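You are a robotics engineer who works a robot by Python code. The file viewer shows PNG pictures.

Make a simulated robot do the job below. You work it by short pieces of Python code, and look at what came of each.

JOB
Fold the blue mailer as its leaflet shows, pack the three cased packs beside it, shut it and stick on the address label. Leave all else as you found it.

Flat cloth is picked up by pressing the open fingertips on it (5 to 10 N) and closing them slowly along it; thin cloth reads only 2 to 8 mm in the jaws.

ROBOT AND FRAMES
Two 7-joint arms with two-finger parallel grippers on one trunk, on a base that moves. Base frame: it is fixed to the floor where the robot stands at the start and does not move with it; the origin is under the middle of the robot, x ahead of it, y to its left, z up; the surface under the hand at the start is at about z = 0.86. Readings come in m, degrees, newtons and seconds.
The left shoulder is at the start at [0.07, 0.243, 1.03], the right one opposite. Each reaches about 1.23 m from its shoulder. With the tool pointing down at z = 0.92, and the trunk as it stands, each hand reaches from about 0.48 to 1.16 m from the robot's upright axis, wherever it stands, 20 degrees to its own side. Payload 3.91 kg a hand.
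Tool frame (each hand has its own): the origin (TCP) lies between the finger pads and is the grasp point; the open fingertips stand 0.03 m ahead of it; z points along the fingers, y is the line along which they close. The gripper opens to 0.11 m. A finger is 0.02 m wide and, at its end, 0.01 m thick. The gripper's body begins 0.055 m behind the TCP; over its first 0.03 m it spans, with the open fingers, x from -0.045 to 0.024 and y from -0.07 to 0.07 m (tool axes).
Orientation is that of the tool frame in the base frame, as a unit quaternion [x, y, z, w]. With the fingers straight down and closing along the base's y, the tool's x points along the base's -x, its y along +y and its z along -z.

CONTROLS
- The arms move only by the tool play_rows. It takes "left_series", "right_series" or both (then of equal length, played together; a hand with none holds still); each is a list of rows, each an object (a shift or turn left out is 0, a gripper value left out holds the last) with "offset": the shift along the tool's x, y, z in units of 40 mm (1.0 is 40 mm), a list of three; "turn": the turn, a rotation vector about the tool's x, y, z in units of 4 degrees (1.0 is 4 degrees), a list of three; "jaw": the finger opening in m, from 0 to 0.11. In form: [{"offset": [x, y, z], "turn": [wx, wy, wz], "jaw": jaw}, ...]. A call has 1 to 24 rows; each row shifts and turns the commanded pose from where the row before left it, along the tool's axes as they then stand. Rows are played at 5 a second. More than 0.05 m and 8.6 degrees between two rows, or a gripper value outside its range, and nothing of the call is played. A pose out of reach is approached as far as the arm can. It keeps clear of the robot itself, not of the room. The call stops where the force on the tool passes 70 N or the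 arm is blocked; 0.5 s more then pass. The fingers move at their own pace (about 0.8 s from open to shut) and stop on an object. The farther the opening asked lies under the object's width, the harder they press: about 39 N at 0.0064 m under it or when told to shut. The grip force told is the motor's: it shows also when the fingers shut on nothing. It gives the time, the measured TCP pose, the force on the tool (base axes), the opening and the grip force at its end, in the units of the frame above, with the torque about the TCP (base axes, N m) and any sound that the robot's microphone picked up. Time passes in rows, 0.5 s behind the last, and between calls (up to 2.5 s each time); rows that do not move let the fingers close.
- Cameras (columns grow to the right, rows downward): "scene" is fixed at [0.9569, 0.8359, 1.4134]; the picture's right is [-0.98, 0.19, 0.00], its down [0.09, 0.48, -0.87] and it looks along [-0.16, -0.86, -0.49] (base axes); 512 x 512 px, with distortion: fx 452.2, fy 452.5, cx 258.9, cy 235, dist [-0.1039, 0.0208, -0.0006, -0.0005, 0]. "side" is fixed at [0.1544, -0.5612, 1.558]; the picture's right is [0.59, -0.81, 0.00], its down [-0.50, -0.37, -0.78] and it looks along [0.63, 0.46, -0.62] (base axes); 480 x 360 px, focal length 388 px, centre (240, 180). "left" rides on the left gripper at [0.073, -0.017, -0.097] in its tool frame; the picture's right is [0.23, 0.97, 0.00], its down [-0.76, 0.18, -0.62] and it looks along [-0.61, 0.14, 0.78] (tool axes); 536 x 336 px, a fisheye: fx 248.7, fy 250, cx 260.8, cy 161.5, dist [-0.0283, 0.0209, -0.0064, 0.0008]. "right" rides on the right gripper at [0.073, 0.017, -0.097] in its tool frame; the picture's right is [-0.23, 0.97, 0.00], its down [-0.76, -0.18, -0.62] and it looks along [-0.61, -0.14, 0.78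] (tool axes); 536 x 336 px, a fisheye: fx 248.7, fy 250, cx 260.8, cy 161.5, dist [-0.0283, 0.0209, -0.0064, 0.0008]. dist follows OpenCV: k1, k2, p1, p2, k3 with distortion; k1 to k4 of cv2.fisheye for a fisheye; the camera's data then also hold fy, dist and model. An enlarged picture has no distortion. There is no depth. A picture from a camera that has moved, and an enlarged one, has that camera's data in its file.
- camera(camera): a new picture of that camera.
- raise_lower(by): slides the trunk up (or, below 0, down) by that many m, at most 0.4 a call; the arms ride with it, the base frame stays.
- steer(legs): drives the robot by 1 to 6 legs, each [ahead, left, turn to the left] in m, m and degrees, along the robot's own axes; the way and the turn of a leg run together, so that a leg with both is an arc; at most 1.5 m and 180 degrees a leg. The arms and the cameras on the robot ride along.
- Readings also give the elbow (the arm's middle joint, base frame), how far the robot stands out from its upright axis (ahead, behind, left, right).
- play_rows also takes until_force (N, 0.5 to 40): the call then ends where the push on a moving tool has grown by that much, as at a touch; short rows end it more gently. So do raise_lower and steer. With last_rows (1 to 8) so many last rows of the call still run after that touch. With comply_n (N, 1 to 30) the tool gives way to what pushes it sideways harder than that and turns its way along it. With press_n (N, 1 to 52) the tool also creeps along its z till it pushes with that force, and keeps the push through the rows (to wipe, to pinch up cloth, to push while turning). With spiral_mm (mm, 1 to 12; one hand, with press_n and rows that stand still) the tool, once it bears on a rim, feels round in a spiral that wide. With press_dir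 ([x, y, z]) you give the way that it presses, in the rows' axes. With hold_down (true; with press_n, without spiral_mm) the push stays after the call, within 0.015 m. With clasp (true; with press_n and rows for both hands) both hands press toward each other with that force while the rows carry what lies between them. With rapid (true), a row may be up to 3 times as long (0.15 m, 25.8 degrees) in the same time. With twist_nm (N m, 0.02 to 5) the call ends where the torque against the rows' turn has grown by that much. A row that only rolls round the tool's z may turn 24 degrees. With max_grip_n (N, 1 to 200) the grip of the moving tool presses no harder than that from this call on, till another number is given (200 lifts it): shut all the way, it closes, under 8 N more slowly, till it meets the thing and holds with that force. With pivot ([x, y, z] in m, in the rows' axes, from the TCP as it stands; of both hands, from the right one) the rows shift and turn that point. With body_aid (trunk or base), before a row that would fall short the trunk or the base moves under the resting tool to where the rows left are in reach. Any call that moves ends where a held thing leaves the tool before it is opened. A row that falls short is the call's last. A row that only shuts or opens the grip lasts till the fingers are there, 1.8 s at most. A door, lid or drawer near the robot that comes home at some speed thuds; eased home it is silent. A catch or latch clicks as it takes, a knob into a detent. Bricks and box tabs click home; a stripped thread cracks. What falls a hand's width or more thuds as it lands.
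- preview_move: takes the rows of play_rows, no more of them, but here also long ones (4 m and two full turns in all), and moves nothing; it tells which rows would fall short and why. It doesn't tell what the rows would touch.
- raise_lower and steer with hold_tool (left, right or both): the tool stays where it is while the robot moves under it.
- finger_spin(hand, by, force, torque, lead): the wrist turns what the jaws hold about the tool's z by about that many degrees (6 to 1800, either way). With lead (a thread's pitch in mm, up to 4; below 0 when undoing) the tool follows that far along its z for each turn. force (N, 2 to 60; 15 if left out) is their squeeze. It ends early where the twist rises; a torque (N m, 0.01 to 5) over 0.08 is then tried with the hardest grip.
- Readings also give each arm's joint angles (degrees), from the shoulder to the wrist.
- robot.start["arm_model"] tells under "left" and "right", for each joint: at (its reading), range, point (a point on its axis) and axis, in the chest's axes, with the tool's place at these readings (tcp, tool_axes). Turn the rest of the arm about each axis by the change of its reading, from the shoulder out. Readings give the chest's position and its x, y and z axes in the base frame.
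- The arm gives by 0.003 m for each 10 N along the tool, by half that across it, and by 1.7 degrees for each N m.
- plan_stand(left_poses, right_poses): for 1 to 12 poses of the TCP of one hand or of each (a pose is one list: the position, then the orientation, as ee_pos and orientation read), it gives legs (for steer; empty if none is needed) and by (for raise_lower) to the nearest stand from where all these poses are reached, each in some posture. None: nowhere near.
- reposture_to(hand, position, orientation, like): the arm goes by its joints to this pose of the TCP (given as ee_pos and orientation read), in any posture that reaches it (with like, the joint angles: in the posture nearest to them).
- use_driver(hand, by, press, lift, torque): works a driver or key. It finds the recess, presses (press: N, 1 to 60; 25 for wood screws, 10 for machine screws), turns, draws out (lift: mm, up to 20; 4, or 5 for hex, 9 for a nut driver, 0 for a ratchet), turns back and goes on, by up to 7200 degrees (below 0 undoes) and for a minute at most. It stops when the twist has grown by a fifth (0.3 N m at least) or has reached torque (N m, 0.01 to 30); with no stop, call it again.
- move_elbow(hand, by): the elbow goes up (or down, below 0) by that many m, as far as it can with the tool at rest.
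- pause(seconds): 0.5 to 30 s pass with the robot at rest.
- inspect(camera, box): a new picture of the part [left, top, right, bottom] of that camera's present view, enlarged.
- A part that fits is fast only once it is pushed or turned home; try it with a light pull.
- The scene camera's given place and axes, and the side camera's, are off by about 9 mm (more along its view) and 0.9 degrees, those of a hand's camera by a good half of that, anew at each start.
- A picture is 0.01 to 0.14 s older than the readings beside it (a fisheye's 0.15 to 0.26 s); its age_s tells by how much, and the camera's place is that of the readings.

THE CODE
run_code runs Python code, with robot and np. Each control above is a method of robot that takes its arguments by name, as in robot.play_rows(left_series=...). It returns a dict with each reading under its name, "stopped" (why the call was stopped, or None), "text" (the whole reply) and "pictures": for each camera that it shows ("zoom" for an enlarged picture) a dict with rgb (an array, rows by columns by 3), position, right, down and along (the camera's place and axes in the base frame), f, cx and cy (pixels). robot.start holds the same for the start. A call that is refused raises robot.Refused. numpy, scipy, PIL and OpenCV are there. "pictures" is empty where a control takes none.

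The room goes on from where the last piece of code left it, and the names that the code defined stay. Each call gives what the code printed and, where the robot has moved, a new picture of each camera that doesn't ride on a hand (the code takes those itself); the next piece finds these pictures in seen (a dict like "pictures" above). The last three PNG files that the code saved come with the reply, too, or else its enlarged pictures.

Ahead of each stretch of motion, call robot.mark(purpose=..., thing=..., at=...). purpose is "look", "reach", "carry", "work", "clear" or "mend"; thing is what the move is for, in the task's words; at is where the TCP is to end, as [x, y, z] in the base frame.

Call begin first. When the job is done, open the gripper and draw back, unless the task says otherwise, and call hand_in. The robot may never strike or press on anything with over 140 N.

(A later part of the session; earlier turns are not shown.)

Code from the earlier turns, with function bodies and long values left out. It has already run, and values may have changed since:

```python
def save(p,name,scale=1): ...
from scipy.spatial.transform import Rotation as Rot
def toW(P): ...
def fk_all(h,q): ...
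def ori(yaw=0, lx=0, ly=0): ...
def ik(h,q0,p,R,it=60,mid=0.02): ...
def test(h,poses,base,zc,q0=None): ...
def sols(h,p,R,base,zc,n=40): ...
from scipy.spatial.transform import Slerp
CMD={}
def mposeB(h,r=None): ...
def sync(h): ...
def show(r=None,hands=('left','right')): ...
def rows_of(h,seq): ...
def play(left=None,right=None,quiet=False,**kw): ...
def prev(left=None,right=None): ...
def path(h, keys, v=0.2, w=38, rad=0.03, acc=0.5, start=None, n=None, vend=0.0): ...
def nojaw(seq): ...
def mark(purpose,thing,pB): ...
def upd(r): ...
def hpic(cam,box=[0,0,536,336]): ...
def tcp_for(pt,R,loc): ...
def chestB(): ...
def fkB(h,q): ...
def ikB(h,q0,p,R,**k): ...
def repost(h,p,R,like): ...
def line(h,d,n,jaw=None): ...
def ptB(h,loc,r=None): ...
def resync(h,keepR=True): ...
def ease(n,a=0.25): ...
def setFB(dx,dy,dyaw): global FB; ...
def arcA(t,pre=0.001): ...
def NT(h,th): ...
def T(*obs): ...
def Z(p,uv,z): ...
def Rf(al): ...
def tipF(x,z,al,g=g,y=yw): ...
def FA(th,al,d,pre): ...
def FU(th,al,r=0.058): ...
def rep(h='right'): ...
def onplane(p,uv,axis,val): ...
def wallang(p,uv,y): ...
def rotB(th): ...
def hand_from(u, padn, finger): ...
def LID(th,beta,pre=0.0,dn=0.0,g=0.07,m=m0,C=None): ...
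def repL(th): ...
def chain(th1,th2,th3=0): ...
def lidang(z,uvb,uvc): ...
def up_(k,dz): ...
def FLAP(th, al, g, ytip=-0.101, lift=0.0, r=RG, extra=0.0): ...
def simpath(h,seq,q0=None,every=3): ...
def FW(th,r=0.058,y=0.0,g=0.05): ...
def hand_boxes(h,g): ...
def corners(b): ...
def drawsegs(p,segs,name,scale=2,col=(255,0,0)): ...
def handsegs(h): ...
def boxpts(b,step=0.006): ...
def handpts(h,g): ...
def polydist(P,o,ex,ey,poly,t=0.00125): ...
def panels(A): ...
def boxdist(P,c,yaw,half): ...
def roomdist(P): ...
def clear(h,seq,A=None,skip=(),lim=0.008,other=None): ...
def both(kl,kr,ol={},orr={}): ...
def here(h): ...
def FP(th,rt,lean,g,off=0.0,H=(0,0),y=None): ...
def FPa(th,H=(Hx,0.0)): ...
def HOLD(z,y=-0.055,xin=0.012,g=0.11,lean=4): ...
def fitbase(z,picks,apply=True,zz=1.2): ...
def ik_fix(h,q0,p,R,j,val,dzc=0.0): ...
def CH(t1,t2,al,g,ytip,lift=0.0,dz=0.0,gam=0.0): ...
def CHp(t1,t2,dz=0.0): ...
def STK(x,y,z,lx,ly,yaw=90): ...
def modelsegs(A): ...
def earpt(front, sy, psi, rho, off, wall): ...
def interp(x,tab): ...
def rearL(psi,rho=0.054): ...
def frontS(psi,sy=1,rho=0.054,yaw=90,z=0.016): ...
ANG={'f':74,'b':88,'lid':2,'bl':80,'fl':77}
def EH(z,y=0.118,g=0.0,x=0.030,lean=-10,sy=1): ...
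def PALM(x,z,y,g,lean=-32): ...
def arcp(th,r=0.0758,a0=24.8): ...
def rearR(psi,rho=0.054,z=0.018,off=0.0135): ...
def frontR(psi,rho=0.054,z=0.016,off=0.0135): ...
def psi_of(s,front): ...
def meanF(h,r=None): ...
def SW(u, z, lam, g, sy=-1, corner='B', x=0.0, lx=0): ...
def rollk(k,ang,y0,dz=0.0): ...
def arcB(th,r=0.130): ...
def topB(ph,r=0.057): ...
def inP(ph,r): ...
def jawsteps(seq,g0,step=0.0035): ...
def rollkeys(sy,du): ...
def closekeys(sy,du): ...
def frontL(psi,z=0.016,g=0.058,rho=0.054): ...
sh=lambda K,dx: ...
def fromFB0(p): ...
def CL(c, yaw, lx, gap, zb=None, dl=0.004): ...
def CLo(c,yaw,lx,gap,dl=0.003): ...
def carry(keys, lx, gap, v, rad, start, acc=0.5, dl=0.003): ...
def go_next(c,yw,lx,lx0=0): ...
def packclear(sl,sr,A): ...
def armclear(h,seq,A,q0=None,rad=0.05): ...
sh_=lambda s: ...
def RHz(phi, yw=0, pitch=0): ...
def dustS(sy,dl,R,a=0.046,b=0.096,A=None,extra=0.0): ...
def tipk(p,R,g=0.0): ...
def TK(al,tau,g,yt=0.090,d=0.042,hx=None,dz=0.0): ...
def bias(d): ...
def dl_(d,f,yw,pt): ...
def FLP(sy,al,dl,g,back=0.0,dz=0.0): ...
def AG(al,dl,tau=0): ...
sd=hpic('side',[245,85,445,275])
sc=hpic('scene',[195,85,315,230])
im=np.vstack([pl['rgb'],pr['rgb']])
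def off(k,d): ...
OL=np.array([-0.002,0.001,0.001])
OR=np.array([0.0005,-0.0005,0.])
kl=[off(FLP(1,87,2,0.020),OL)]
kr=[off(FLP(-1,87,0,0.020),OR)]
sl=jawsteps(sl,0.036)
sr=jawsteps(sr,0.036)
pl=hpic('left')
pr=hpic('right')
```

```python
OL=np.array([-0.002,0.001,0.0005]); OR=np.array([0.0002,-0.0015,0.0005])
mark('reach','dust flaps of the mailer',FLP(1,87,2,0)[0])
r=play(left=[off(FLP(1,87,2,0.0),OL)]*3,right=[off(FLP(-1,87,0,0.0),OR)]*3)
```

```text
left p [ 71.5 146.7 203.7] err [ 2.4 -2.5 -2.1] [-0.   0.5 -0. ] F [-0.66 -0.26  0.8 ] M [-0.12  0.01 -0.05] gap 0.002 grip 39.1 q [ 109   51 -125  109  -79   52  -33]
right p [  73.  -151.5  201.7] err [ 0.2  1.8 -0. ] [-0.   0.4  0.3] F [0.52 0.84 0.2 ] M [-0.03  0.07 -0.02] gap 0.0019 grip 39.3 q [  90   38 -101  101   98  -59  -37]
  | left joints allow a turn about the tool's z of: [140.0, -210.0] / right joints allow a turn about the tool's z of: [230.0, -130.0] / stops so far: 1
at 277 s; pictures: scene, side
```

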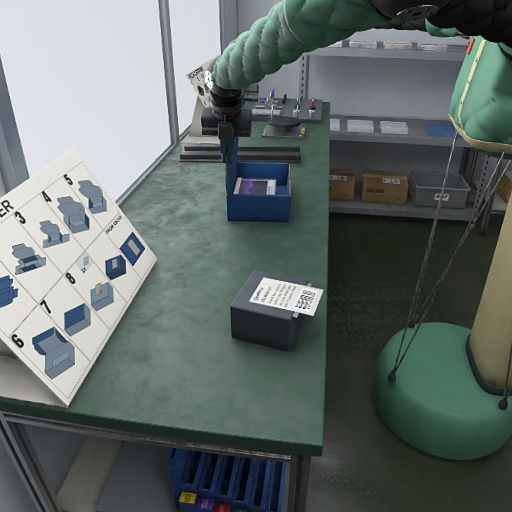

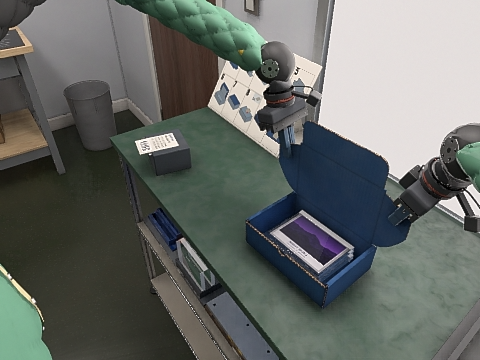

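```python
REL={}
for h,sy,d0 in (('left',1,2),('right',-1,0)):
    p,R=mposeB(h); p0,R0,_=FLP(sy,87,d0,0)
    REL[h]=(R0.T@(p-p0), R0.T@CMD[h][1])
ERR={h:mposeB(h)[0]-CMD[h][0] for h in CMD}
print(REL,ERR)
def FP(h,al,dl,dz=0.0,dx=0.0):
    sy=1 if h=='left' else -1; p0,R0,_=FLP(sy,al,dl,0,0,dz)
    return (p0+R0@REL[h][0]-ERR[h]+np.array([dx,0,0]),R0@REL[h][1],None)
ds=[4,10,17,24,31,38,44,48]
sl=[FP('left',87,max(d,3)) for d in ds]; sr=[FP('right',87,d) for d in ds]
mark('work','dust flaps of the mailer',FP('left',87,94)[0])
r=play(left=sl,right=sr)
sd=hpic('side',[245,85,445,275]); sc=hpic('scene',[195,85,315,230])
drawsegs(sd,modelsegs(AG(87,48)),'a.png',2); drawsegs(sc,modelsegs(AG(87,48)),'b.png',2)
```

```text
{'left': (array([ 0.001051  , -0.00029114,  0.00198607]), array([[ 1., -0.,  0.],
       [-0.,  1.,  0.],
       [ 0.,  0.,  1.]])), 'right': (array([-0.00041184, -0.00041659, -0.00030649]), array([[ 1., -0.,  0.],
       [-0.,  1., -0.],
       [ 0., -0.,  1.]]))} {'left': array([ 0.00243003, -0.00251813, -0.0021261 ]), 'right': array([ 0.00019308,  0.00176704, -0.00004035])}
left p [ 44.9 134.8 202.8] err [ 2.3 -2.4 -1.6] [-0.2 -0.  -0.1] F [-1.24  0.01  6.9 ] M [ 0.22  0.21 -0.16] gap 0.002 grip 38.8 q [ 107   53 -122  117 -101   54   30]
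right p [  41.8 -137.4  200. ] err [ 0.3  2.3 -0.1] [0.1 0.  0. ] F [0.54 3.73 1.6 ] M [ 0.45 -0.66  0.23] gap 0.0019 grip 39.1 q [  93   38 -106  112   72  -55   32]
  | left joints allow a turn about the tool's z of: [200.0, -140.0] / right joints allow a turn about the tool's z of: [150.0, -210.0] / stops so far: 1
at 279 s; pictures: scene, side, a.png, b.png
```

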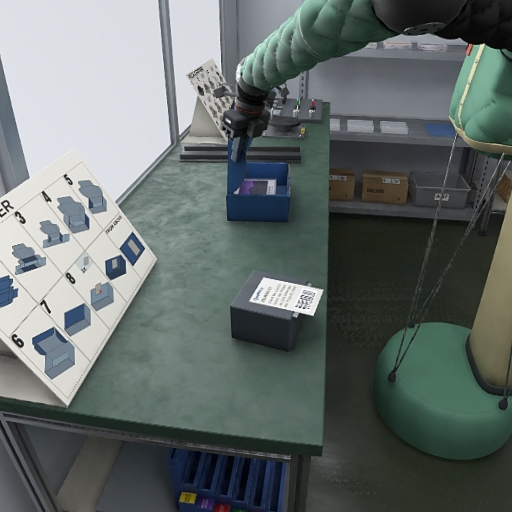

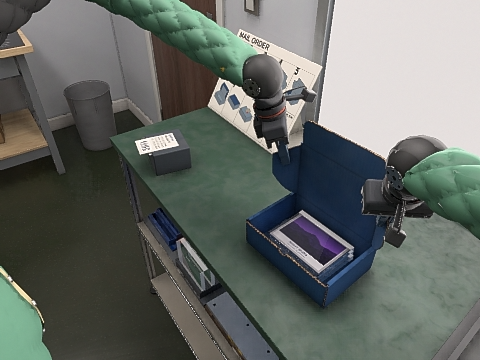

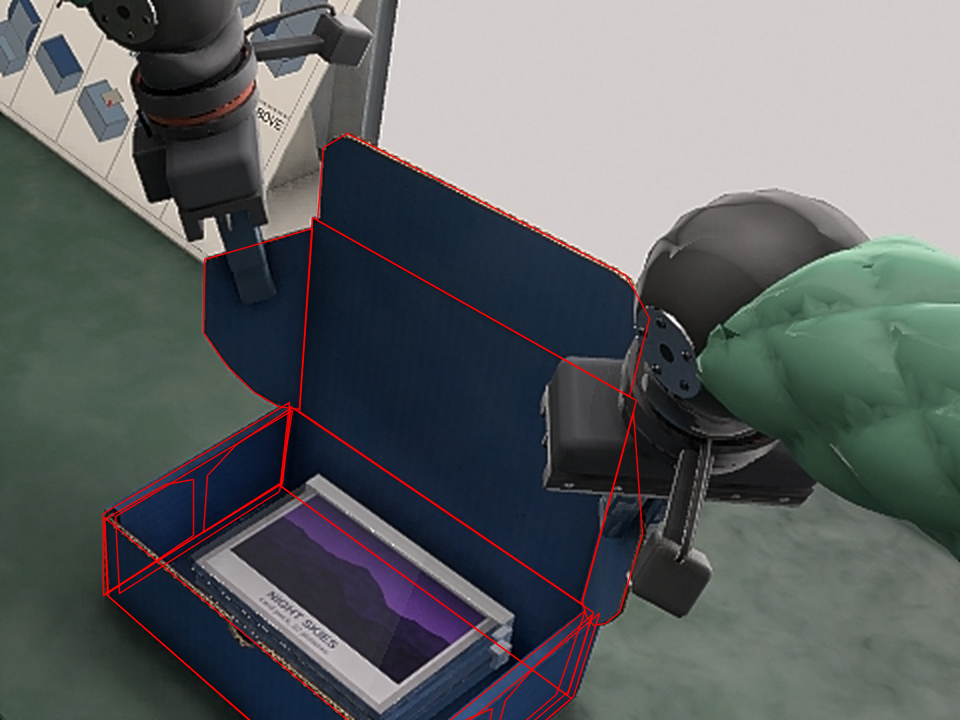

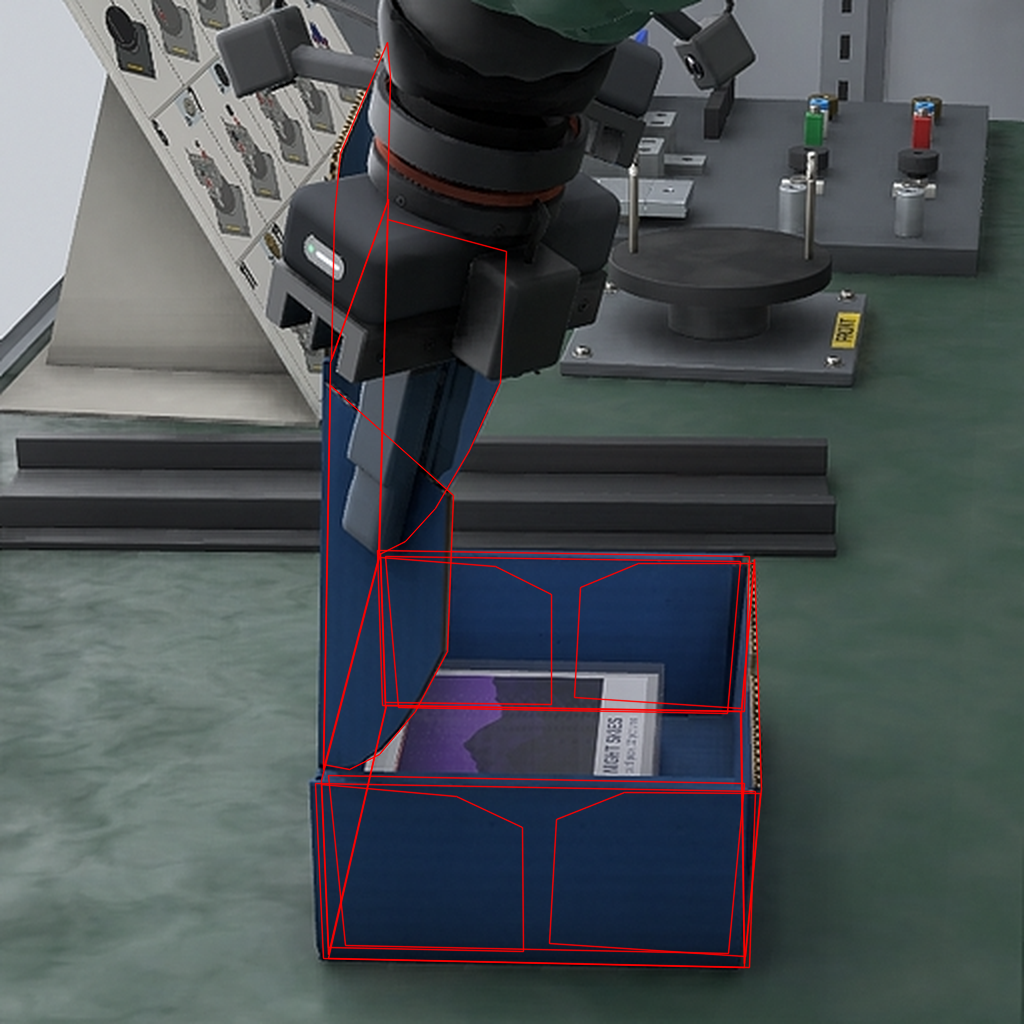

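```python
ERR['left']+=np.array([0,0,-0.0006]); ERR['right']+=np.array([0,-0.0005,0])
ds=[52,59,66.5,74,81,87.5,92,94]
sl=[FP('left',87,d) for d in ds]; sr=[FP('right',87,d) for d in ds]
mark('work','dust flaps of the mailer',sl[-1][0])
r=play(left=sl,right=sr)
sd=hpic('side',[245,85,445,275]); sc=hpic('scene',[195,85,315,230])
drawsegs(sd,modelsegs(AG(87,94)),'a.png',2); drawsegs(sc,modelsegs(AG(87,94)),'b.png',2)
pl=hpic('left'); pr=hpic('right')
save(np.vstack([pl['rgb'],pr['rgb']]),'c.png',1)
```

```text
left p [ 35.5 107.7 202.7] err [ 2.6 -2.  -1.8] [-0.   0.4 -0.4] F [ 0.67 -4.88 -0.2 ] M [ 0.    0.03 -0.24] gap 0.002 grip 38.7 q [ 105   47 -120  119 -110   66   86]
right p [  30.8 -106.2  199.7] err [0.2 2.  0.2] [-0.1  0.1  0.4] F [-0.1   2.96  1.3 ] M [ 0.1  -0.05  0.28] gap 0.0019 grip 39.5 q [  91   31 -103  114   60  -75   87]
  | left joints allow a turn about the tool's z of: [260.0, -90.0] / right joints allow a turn about the tool's z of: [150.0, -280.0] / stops so far: 1
at 281 s; pictures: scene, side, a.png, b.png, c.png
```

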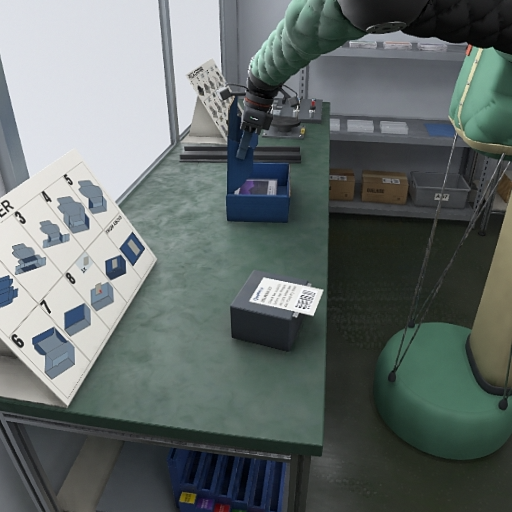

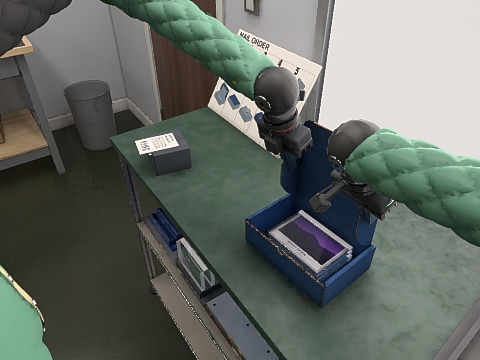

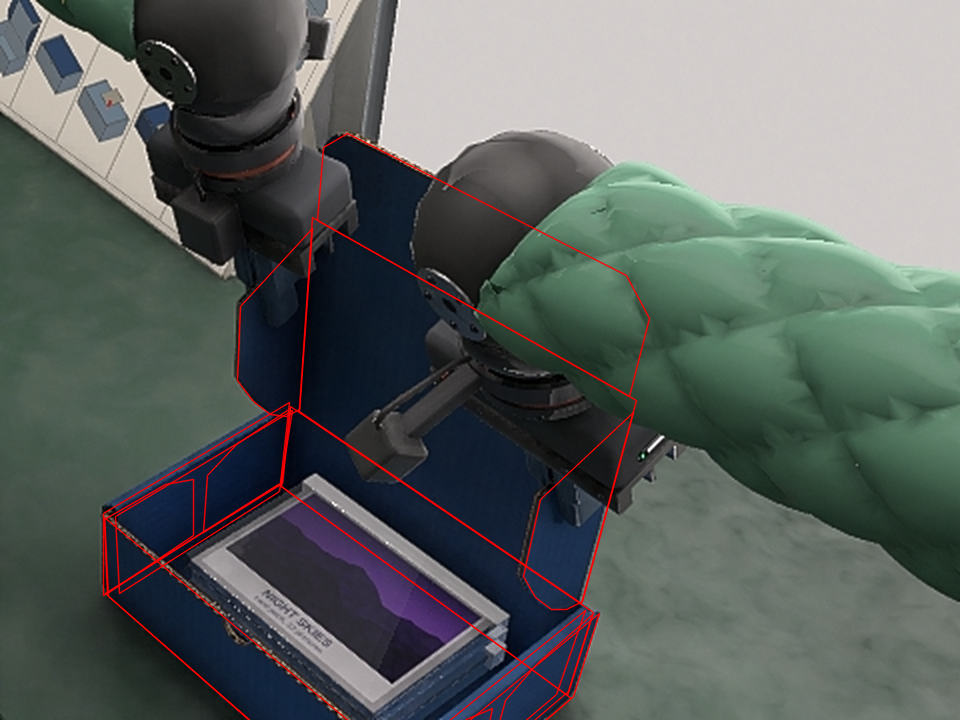

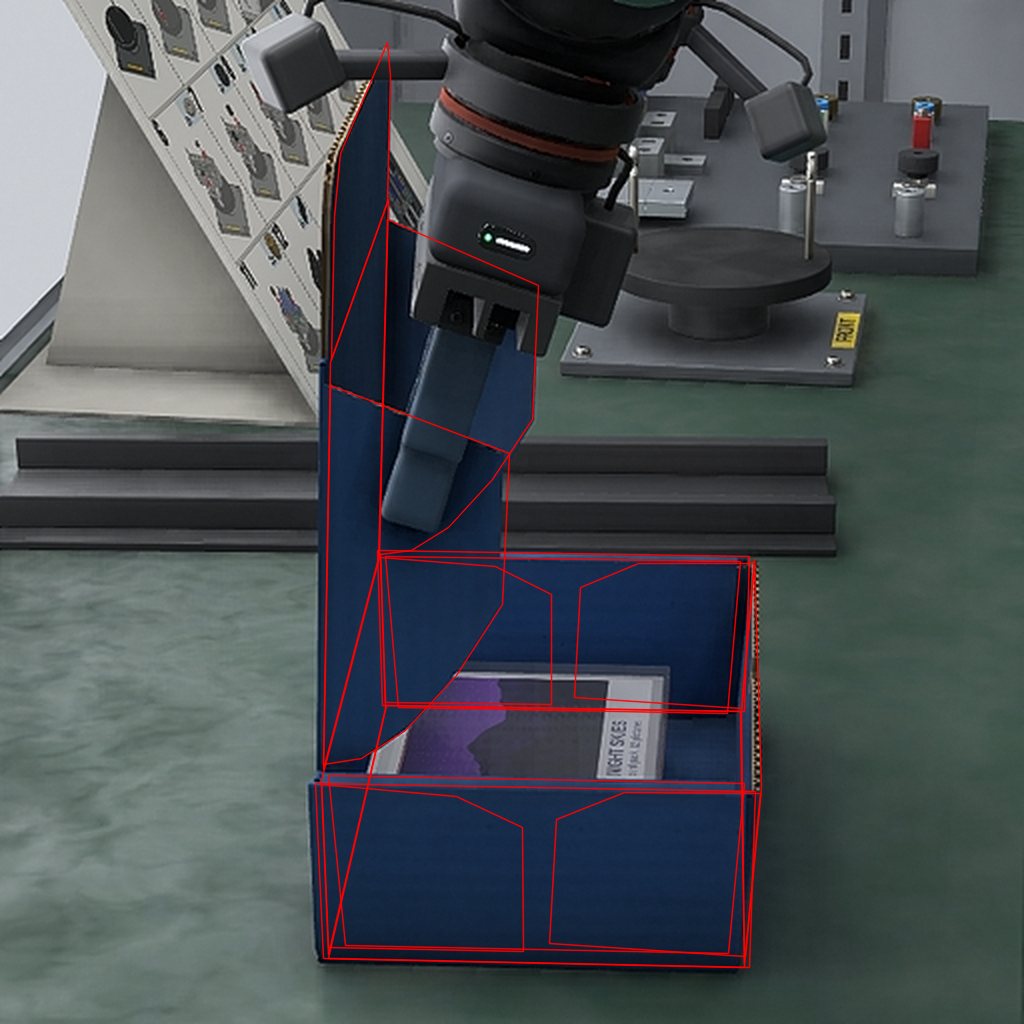

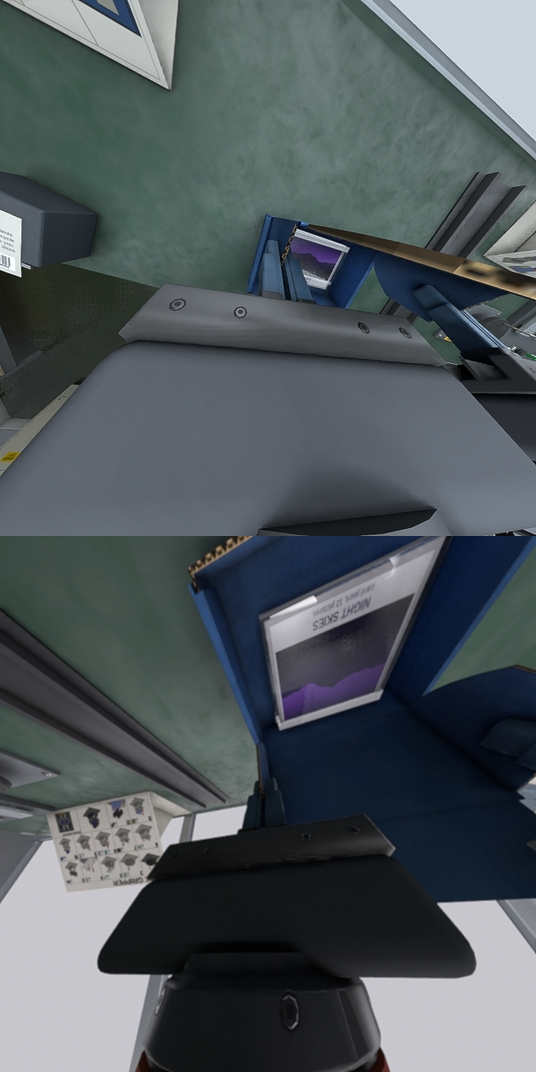

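```python
setFB(0.002,0.0005,0)
sd=hpic('side',[245,175,405,315]); sc=hpic('scene',[215,150,305,235])
drawsegs(sd,modelsegs(AG(87,94)),'a.png',2); drawsegs(sc,modelsegs(AG(87,94)),'b.png',2)
```

```text
at 281 s; pictures: a.png, b.png
```

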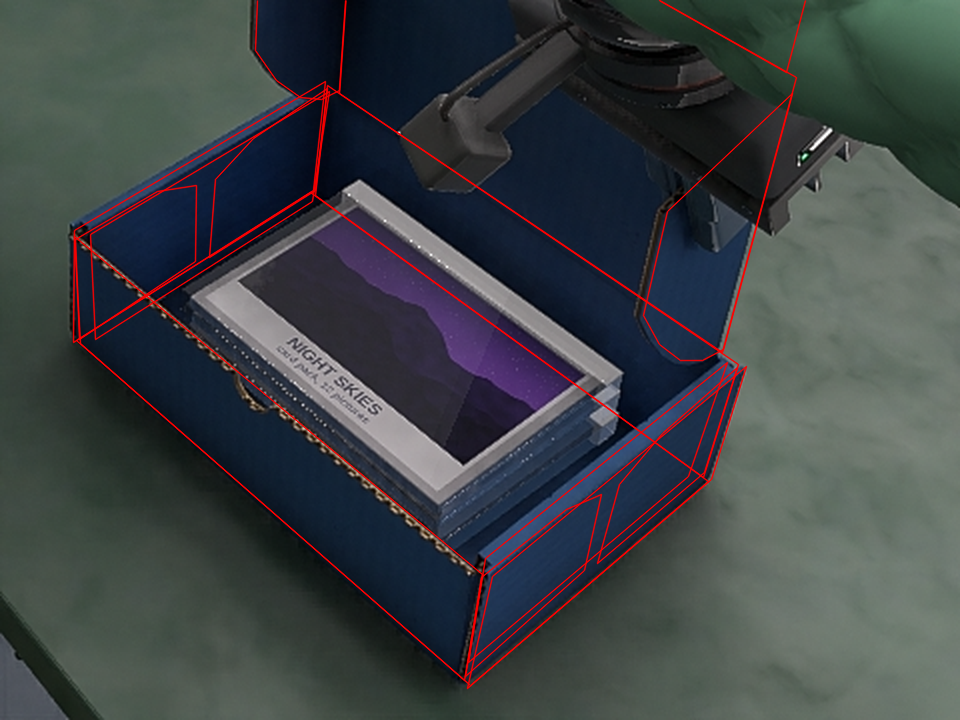

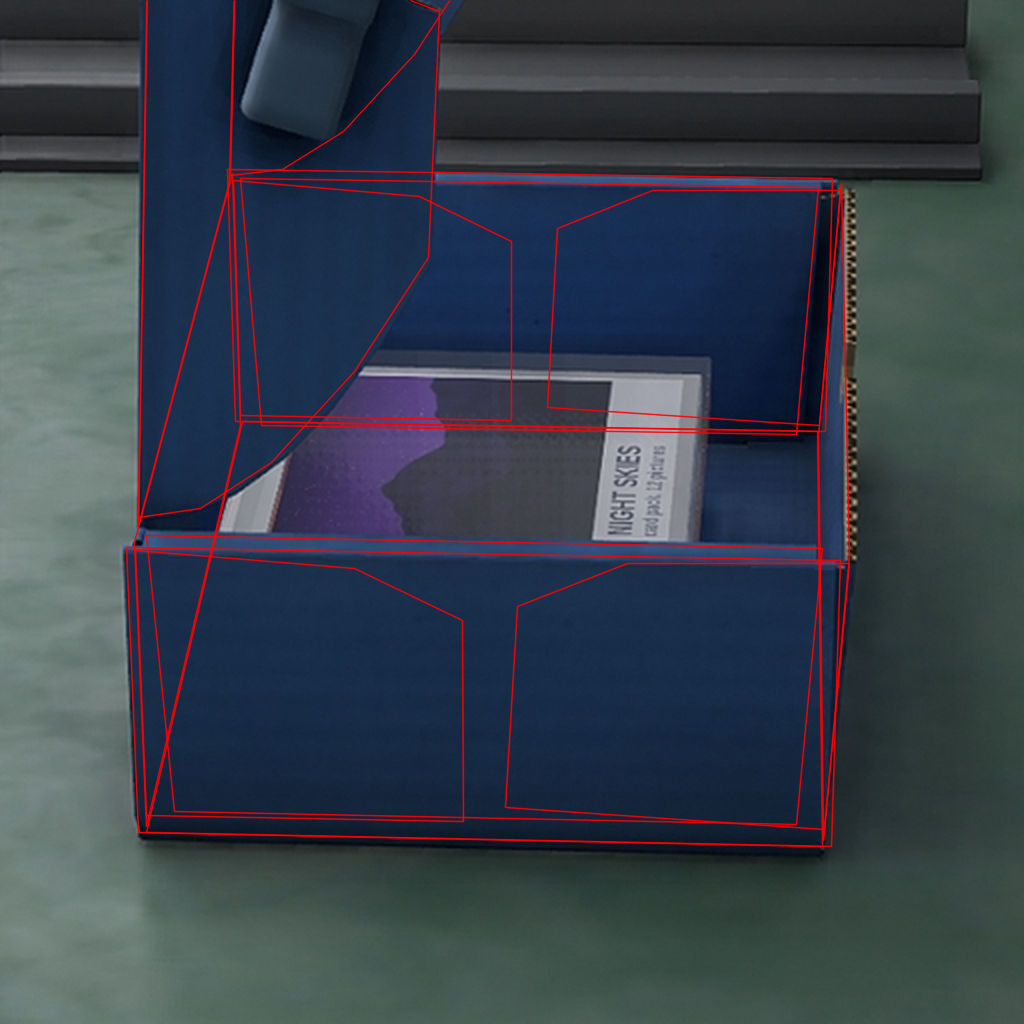

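```python
setFB(0.0,0.0015,0)
for h,sy in (('left',1),('right',-1)):
    p,R=mposeB(h); p0,R0,_=FLP(sy,87,94,0)
    REL[h]=(R0.T@(p-p0), R0.T@CMD[h][1])
ERR={h:mposeB(h)[0]-CMD[h][0] for h in CMD}
print({h:np.round(REL[h][0]*1000,1) for h in REL},ERR)
als=[85,80,74,68,62,56,52,50]
sl=[FP('left',a,94) for a in als]; sr=[FP('right',a,94) for a in als]
prev(left=sl,right=sr)
simpath('left',sl); simpath('right',sr)
AA=[AG(a,94) for a in als]
clear('left',sl,AA,skip=('D','H','N'),other=sr); clear('right',sr,AA,skip=('D','H','N'))
```

```text
{'left': array([-0.5,  1.1,  0.5]), 'right': array([ 1.2, -1.8, -1.3])} {'left': array([ 0.00260621, -0.00202736, -0.00183382]), 'right': array([0.00023241, 0.0020283 , 0.00017422])}
preview: every row is in reach
0 [ 26. 108. 203.] [ 100   49 -114  120 -114   70   86] err 0 0 elb [-0.19  0.55  0.53] wr [-0.04  0.1   0.38]
3 [ -9. 108. 183.] [  87   53 -106  129 -142   77   97] err 0 0 elb [-0.22  0.58  0.46] wr [-0.12  0.1   0.33]
6 [-35. 108. 155.] [  80   53 -109  133 -164   82  105] err 11 3 elb [-0.22  0.58  0.41] wr [-0.19  0.1   0.27]
7 [-38. 108. 151.] [  84   52 -115  133 -164   82  110] err 19 6 elb [-0.21  0.57  0.43] wr [-0.19  0.1   0.26]
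0 [  24. -110.  198.] [  89   32 -102  114   56  -76   88] err 0 0 elb [-0.21 -0.57  0.47] wr [-0.06 -0.11  0.37]
3 [ -10. -110.  176.] [  80   34 -100  122   30  -81   96] err 0 0 elb [-0.23 -0.59  0.4 ] wr [-0.14 -0.11  0.31]
6 [ -35. -110.  148.] [ 67  35 -97 125   3 -86  97] err 0 0 elb [-0.26 -0.6   0.31] wr [-0.2  -0.11  0.24]
7 [ -37. -110.  144.] [ 64  36 -95 125  -1 -86  95] err 0 0 elb [-0.27 -0.6   0.28] wr [-0.2  -0.11  0.23]
clear left {'dustl/fing': (np.float64(-0.8), 7), 'dustl/tip': (np.float64(-0.8), 7)}
clear right {'dustr/fing': (np.float64(-0.8), 7), 'dustr/tip': (np.float64(-1.2), 1)}
at 281 s; pictures: scene, side
```

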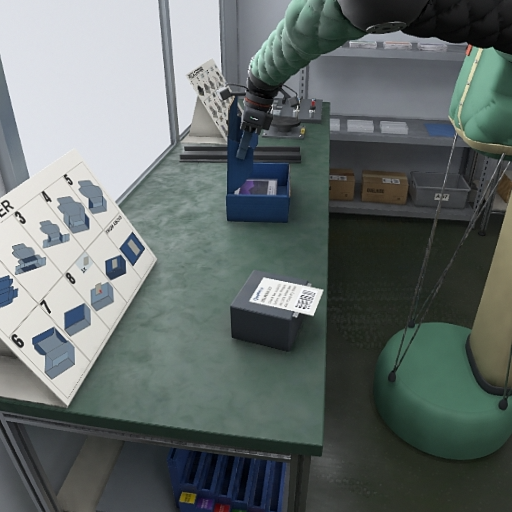

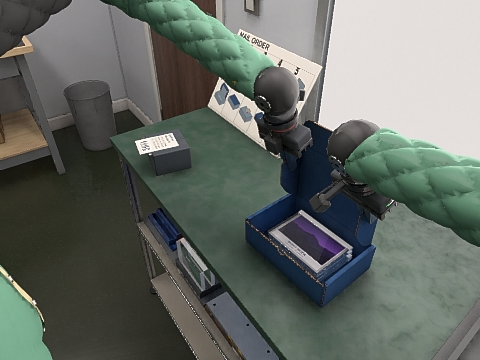

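```python
ERR['left']+=np.array([0,0.0006,0.0003]); ERR['right']+=np.array([0,-0.0005,0])
als=[85.5,82,77,72,67,62,58,56]
sl=[FP('left',a,94) for a in als]; sr=[FP('right',a,94) for a in als]
mark('work','lid of the mailer',sl[-1][0])
r=play(left=sl,right=sr)
sd=hpic('side',[225,115,425,315]); sc=hpic('scene',[205,110,325,230])
drawsegs(sd,modelsegs(AG(56,94)),'a.png',2); drawsegs(sc,modelsegs(AG(56,94)),'b.png',2)
pl=hpic('left'); pr=hpic('right')
save(np.vstack([pl['rgb'],pr['rgb']]),'c.png',1)
```

```text
left p [-27.7 105.9 160.6] err [ 1.3 -1.2 -1.6] [ 0.2  0.3 -0.5] F [-0.96 -1.98  0.4 ] M [ 0.11 -0.76 -0.12] gap 0.002 grip 38.7 q [  96   49 -125  132 -160   77  114]
right p [ -28.5 -108.6  158.2] err [0.6 1.1 2.7] [-0.1  0.1  0.4] F [2.33 3.55 3.9 ] M [-0.12  0.57  0.18] gap 0.0019 grip 39.0 q [  84   32 -112  125   13  -83  109]
  | left joints allow a turn about the tool's z of: [300.0, -80.0] / right joints allow a turn about the tool's z of: [150.0, -320.0] / stops so far: 1
at 284 s; pictures: scene, side, a.png, b.png, c.png
```

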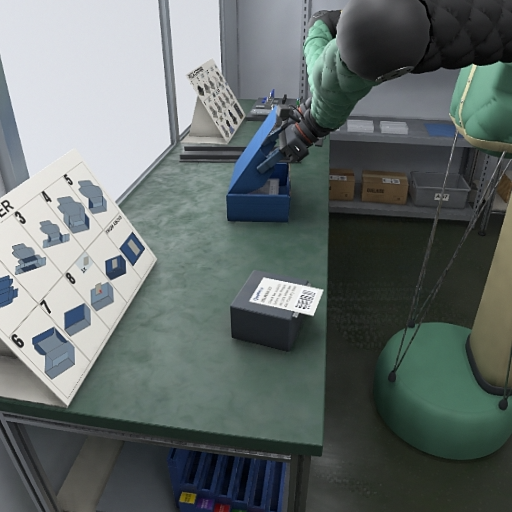

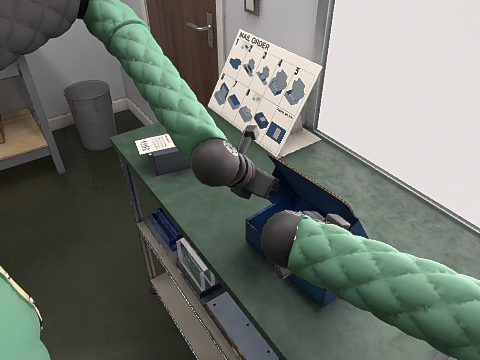

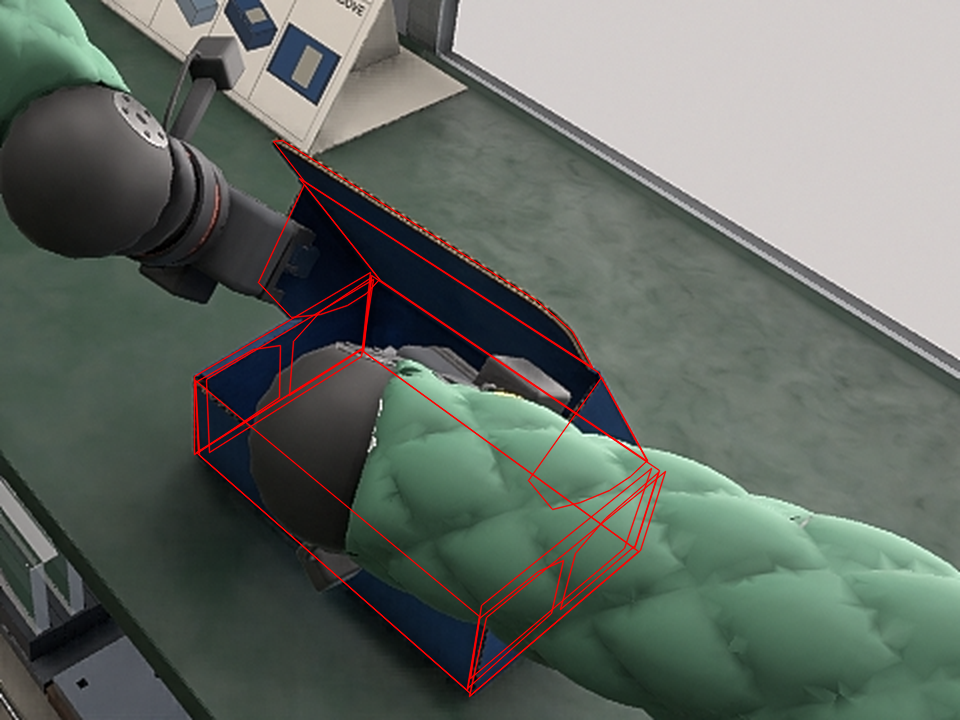

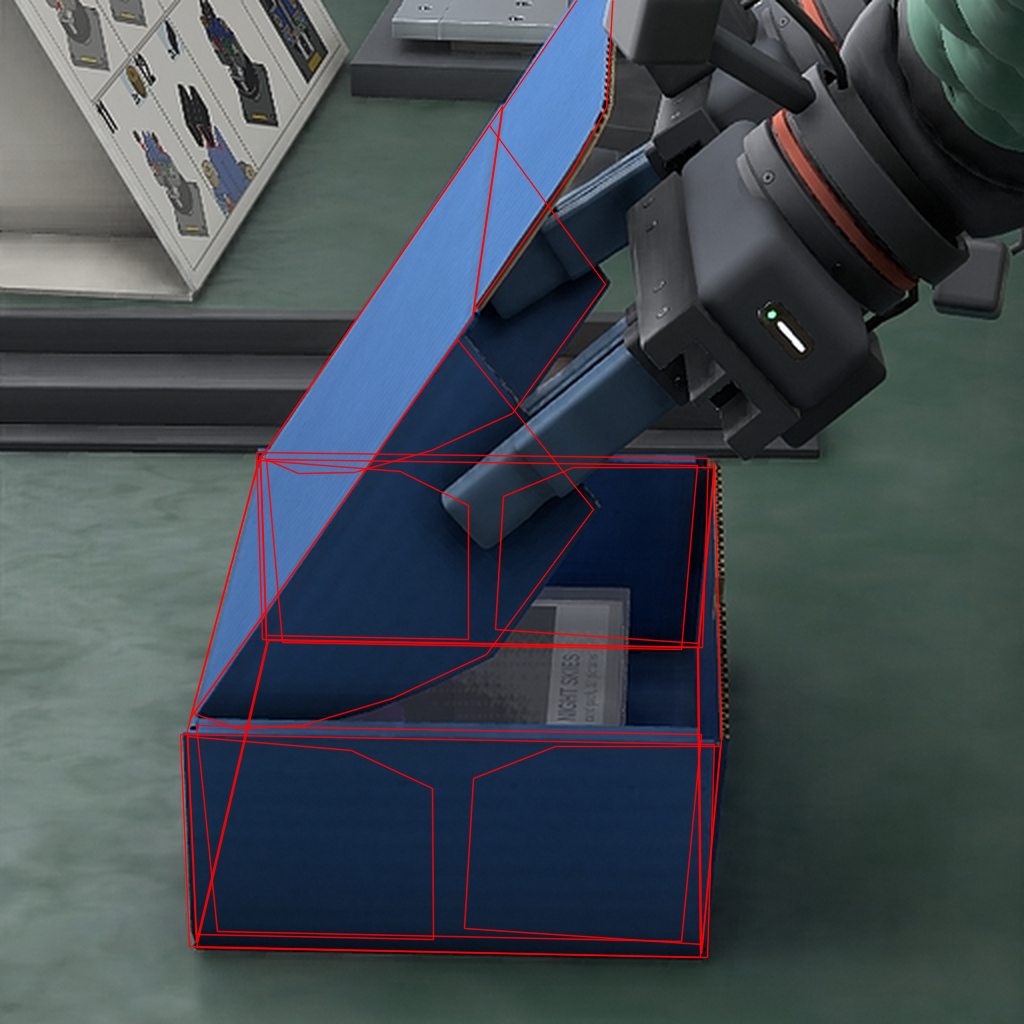

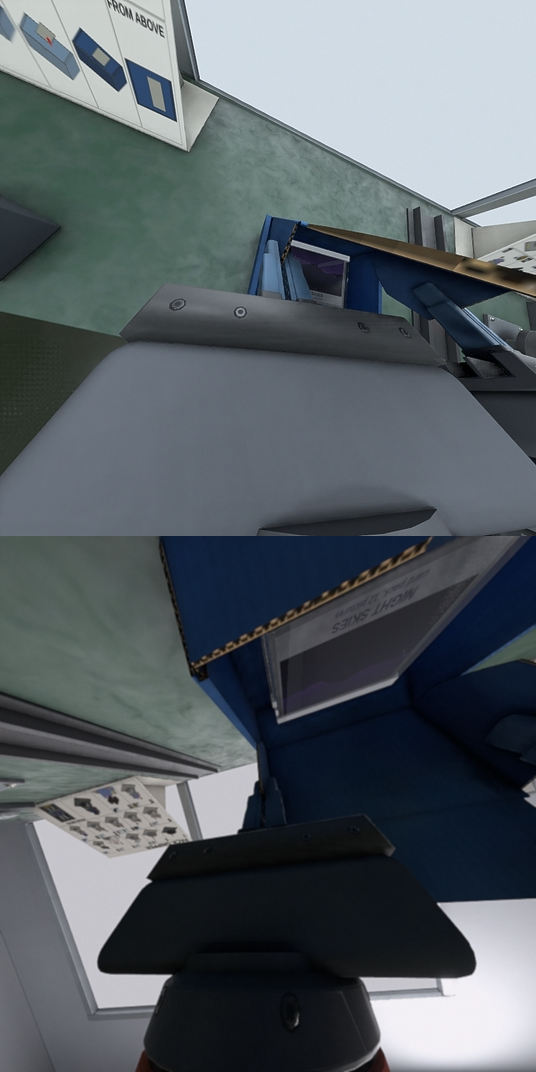

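```python
zr=hpic('right',[200,90,360,250]); save(zr,'a.png',1)
zl=hpic('left',[220,90,380,250]); save(zl,'b.png',1)
A56=AG(56,90)
p0,R0=CMD['left']
k1=(p0-R0[:,2]*0.045,R0,0.020)
kt=TK(56,0,0.034,yt=0.128); kg=TK(56,0,0.030)
print(np.round(k1[0]*1000),np.round(kt[0]*1000),np.degrees(Rot.from_matrix(kt[1]@R0.T).magnitude()),np.round(Rot.from_matrix(kt[1]@R0.T).as_rotvec(),2))
```

```text
[-63. 106. 192.] [-31. 158. 237.] 127.12517934132481 [-1.77  1.34  0.05]
at 284 s; pictures: a.png, b.png
```

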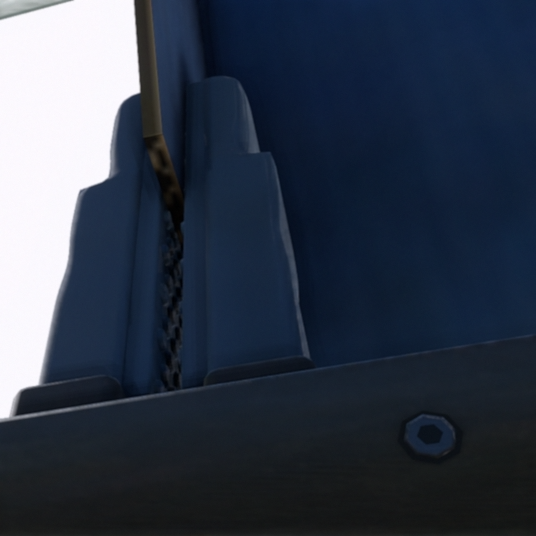

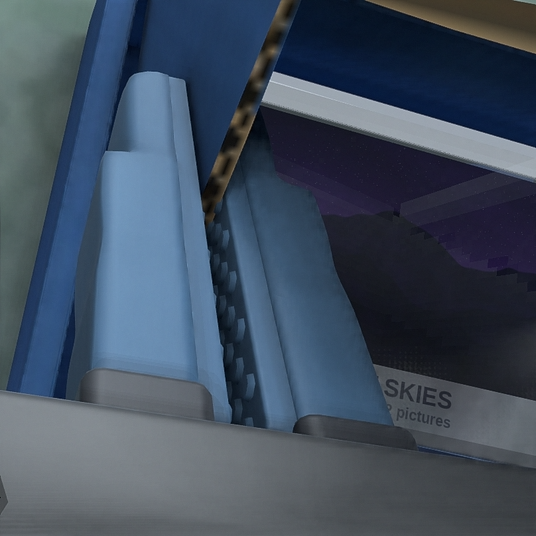

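```python
zr=hpic('right',[170,60,290,180]); save(zr,'a.png',1.5)
z2=hpic('scene',[232,150,272,190]); save(z2,'b.png',1)
def mid(Ra,Rb,f): return Slerp([0,1],Rot.from_matrix([Ra,Rb]))([f]).as_matrix()[0]
km=(np.array([-0.075,0.150,0.215]),mid(R0,kt[1],0.35),0.030)
km2=(np.array([-0.050,0.175,0.235]),mid(R0,kt[1],0.8),0.034)
sl=path('left',[(p0,R0,0.016),k1,km,km2,kt],v=0.15,w=40,rad=[0,0.02,0.03,0.02])
print(len(sl))
clear('left',sl,A56,skip=('D','H','N'),other=here('right'),lim=0.012)
qe=simpath('left',sl,every=2)
prev(left=sl)
```

```text
21
clear left {'dustl/fing': (np.float64(-1.2), 0), 'dustl/tip': (np.float64(-1.2), 0)}
0 [-29. 107. 162.] [  89   51 -118  132 -160   78  109] err 0 0 elb [-0.21  0.57  0.47] wr [-0.17  0.1   0.29]
2 [-52. 107. 182.] [  83   54 -109  135 -160   82  105] err 0 0 elb [-0.22  0.59  0.44] wr [-0.2   0.1   0.31]
4 [-66. 119. 198.] [  78   60  -99  137 -151   75  103] err 0 0 elb [-0.27  0.62  0.42] wr [-0.19  0.14  0.34]
6 [-70. 133. 206.] [  73   66  -90  136 -138   63  100] err 0 0 elb [-0.32  0.66  0.42] wr [-0.17  0.18  0.36]
8 [-71. 147. 214.] [  69   70  -84  134 -121   52   96] err 0 0 elb [-0.36  0.68  0.42] wr [-0.15  0.23  0.37]
10 [-68. 156. 220.] [  66   73  -80  130 -102   43   87] err 0 0 elb [-0.38  0.69  0.42] wr [-0.12  0.27  0.36]
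12 [-62. 163. 226.] [ 62  74 -77 125 -78  37  73] err 0 0 elb [-0.4   0.7   0.42] wr [-0.09  0.31  0.35]
14 [-55. 168. 230.] [ 56  74 -72 121 -54  37  59] err 0 0 elb [-0.4  0.7  0.4] wr [-0.07  0.33  0.32]
16 [-47. 170. 234.] [ 49  73 -66 117 -33  40  49] err 0 0 elb [-0.4   0.7   0.38] wr [-0.05  0.35  0.29]
18 [-35. 162. 236.] [ 43  69 -62 113 -18  43  44] err 0 0 elb [-0.4   0.68  0.34] wr [-0.04  0.35  0.25]
20 [-31. 158. 237.] [ 41  68 -60 111 -13  45  43] err 0 0 elb [-0.4   0.68  0.33] wr [-0.03  0.35  0.24]
preview: every row is in reach
at 284 s; pictures: scene, side, a.png, b.png
```

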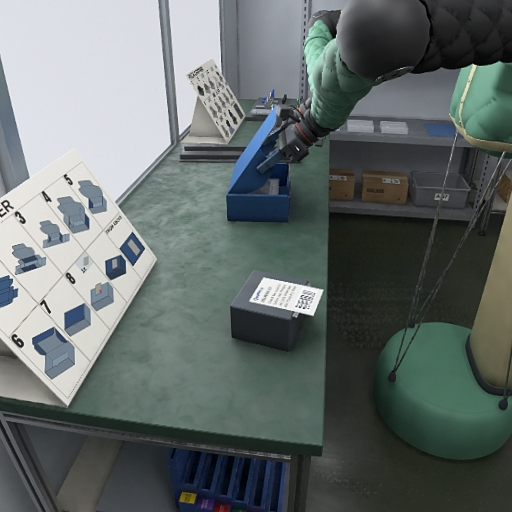

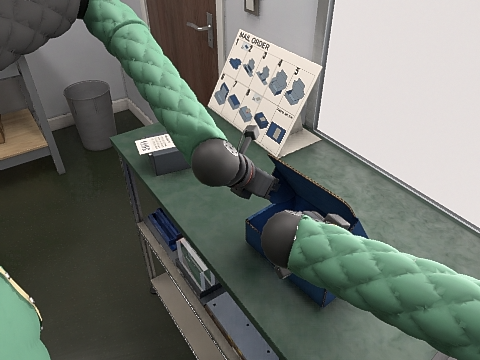

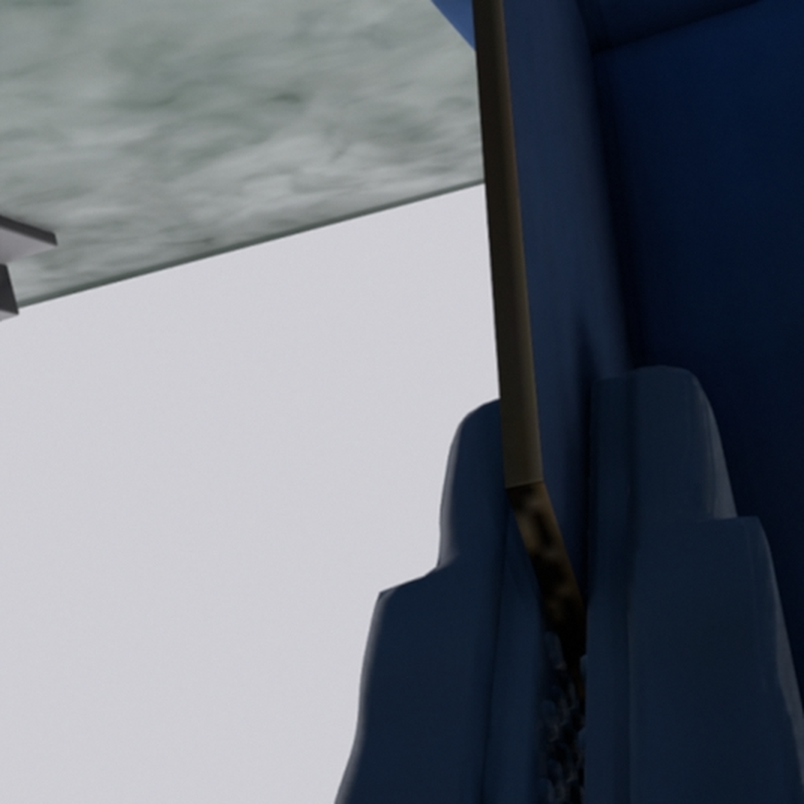

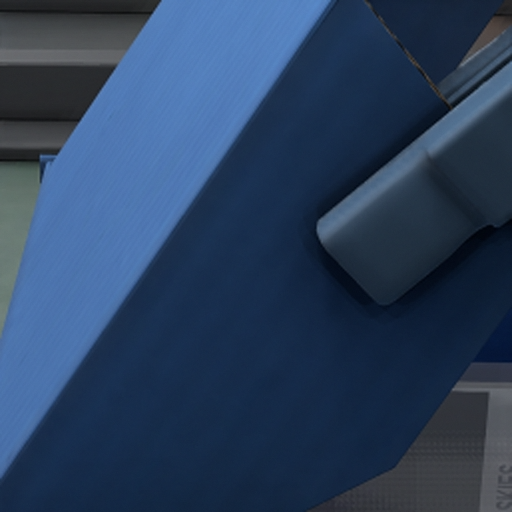

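```python
kt=off(TK(56,0,0.034,yt=0.122),[-0.001,0.001,0.001])
sl=path('left',[k1,km,km2,kt],v=0.15,w=40,rad=[0.02,0.03,0.02],start=(p0,R0,0.018))
sl=[(p0,R0,0.018)]+jawsteps(sl,0.018)
clear('left',sl,A56,skip=('D','H','N'),other=here('right'),lim=0.010)
mark('reach','tuck flap of the mailer',kt[0])
r=play(left=sl)
sd=hpic('side',[225,115,425,315]); sc=hpic('scene',[205,100,335,230])
drawsegs(sd,modelsegs(A56),'a.png',2); drawsegs(sc,modelsegs(A56),'b.png',2)
pl=hpic('left'); drawsegs(pl,modelsegs(A56),'c.png',2)
```

```text
clear left {'dustl/fing': (np.float64(4.0), 0), 'dustl/tip': (np.float64(4.0), 1)}
left p [-29.9 152.7 236.5] err [ 2.  -0.3 -1.4] [ 0.1  0.3 -0.1] F [ 0.04 -1.02  0.9 ] M [-0.02  0.01  0.  ] gap 0.0341 grip 0.0 q [ 67  70 -92 112   4  43  29]
right p [ -28.6 -108.5  158.4] err [0.6 1.2 2.9] [-0.3  0.3  0.2] F [-0.74  1.36  1.9 ] M [-0.04  0.    0.09] gap 0.0019 grip 38.7 q [  84   32 -112  125   13  -83  109]
  | left joints allow a turn about the tool's z of: [260.0, -170.0] / stops so far: 1
at 288 s; pictures: scene, side, a.png, b.png, c.png
```

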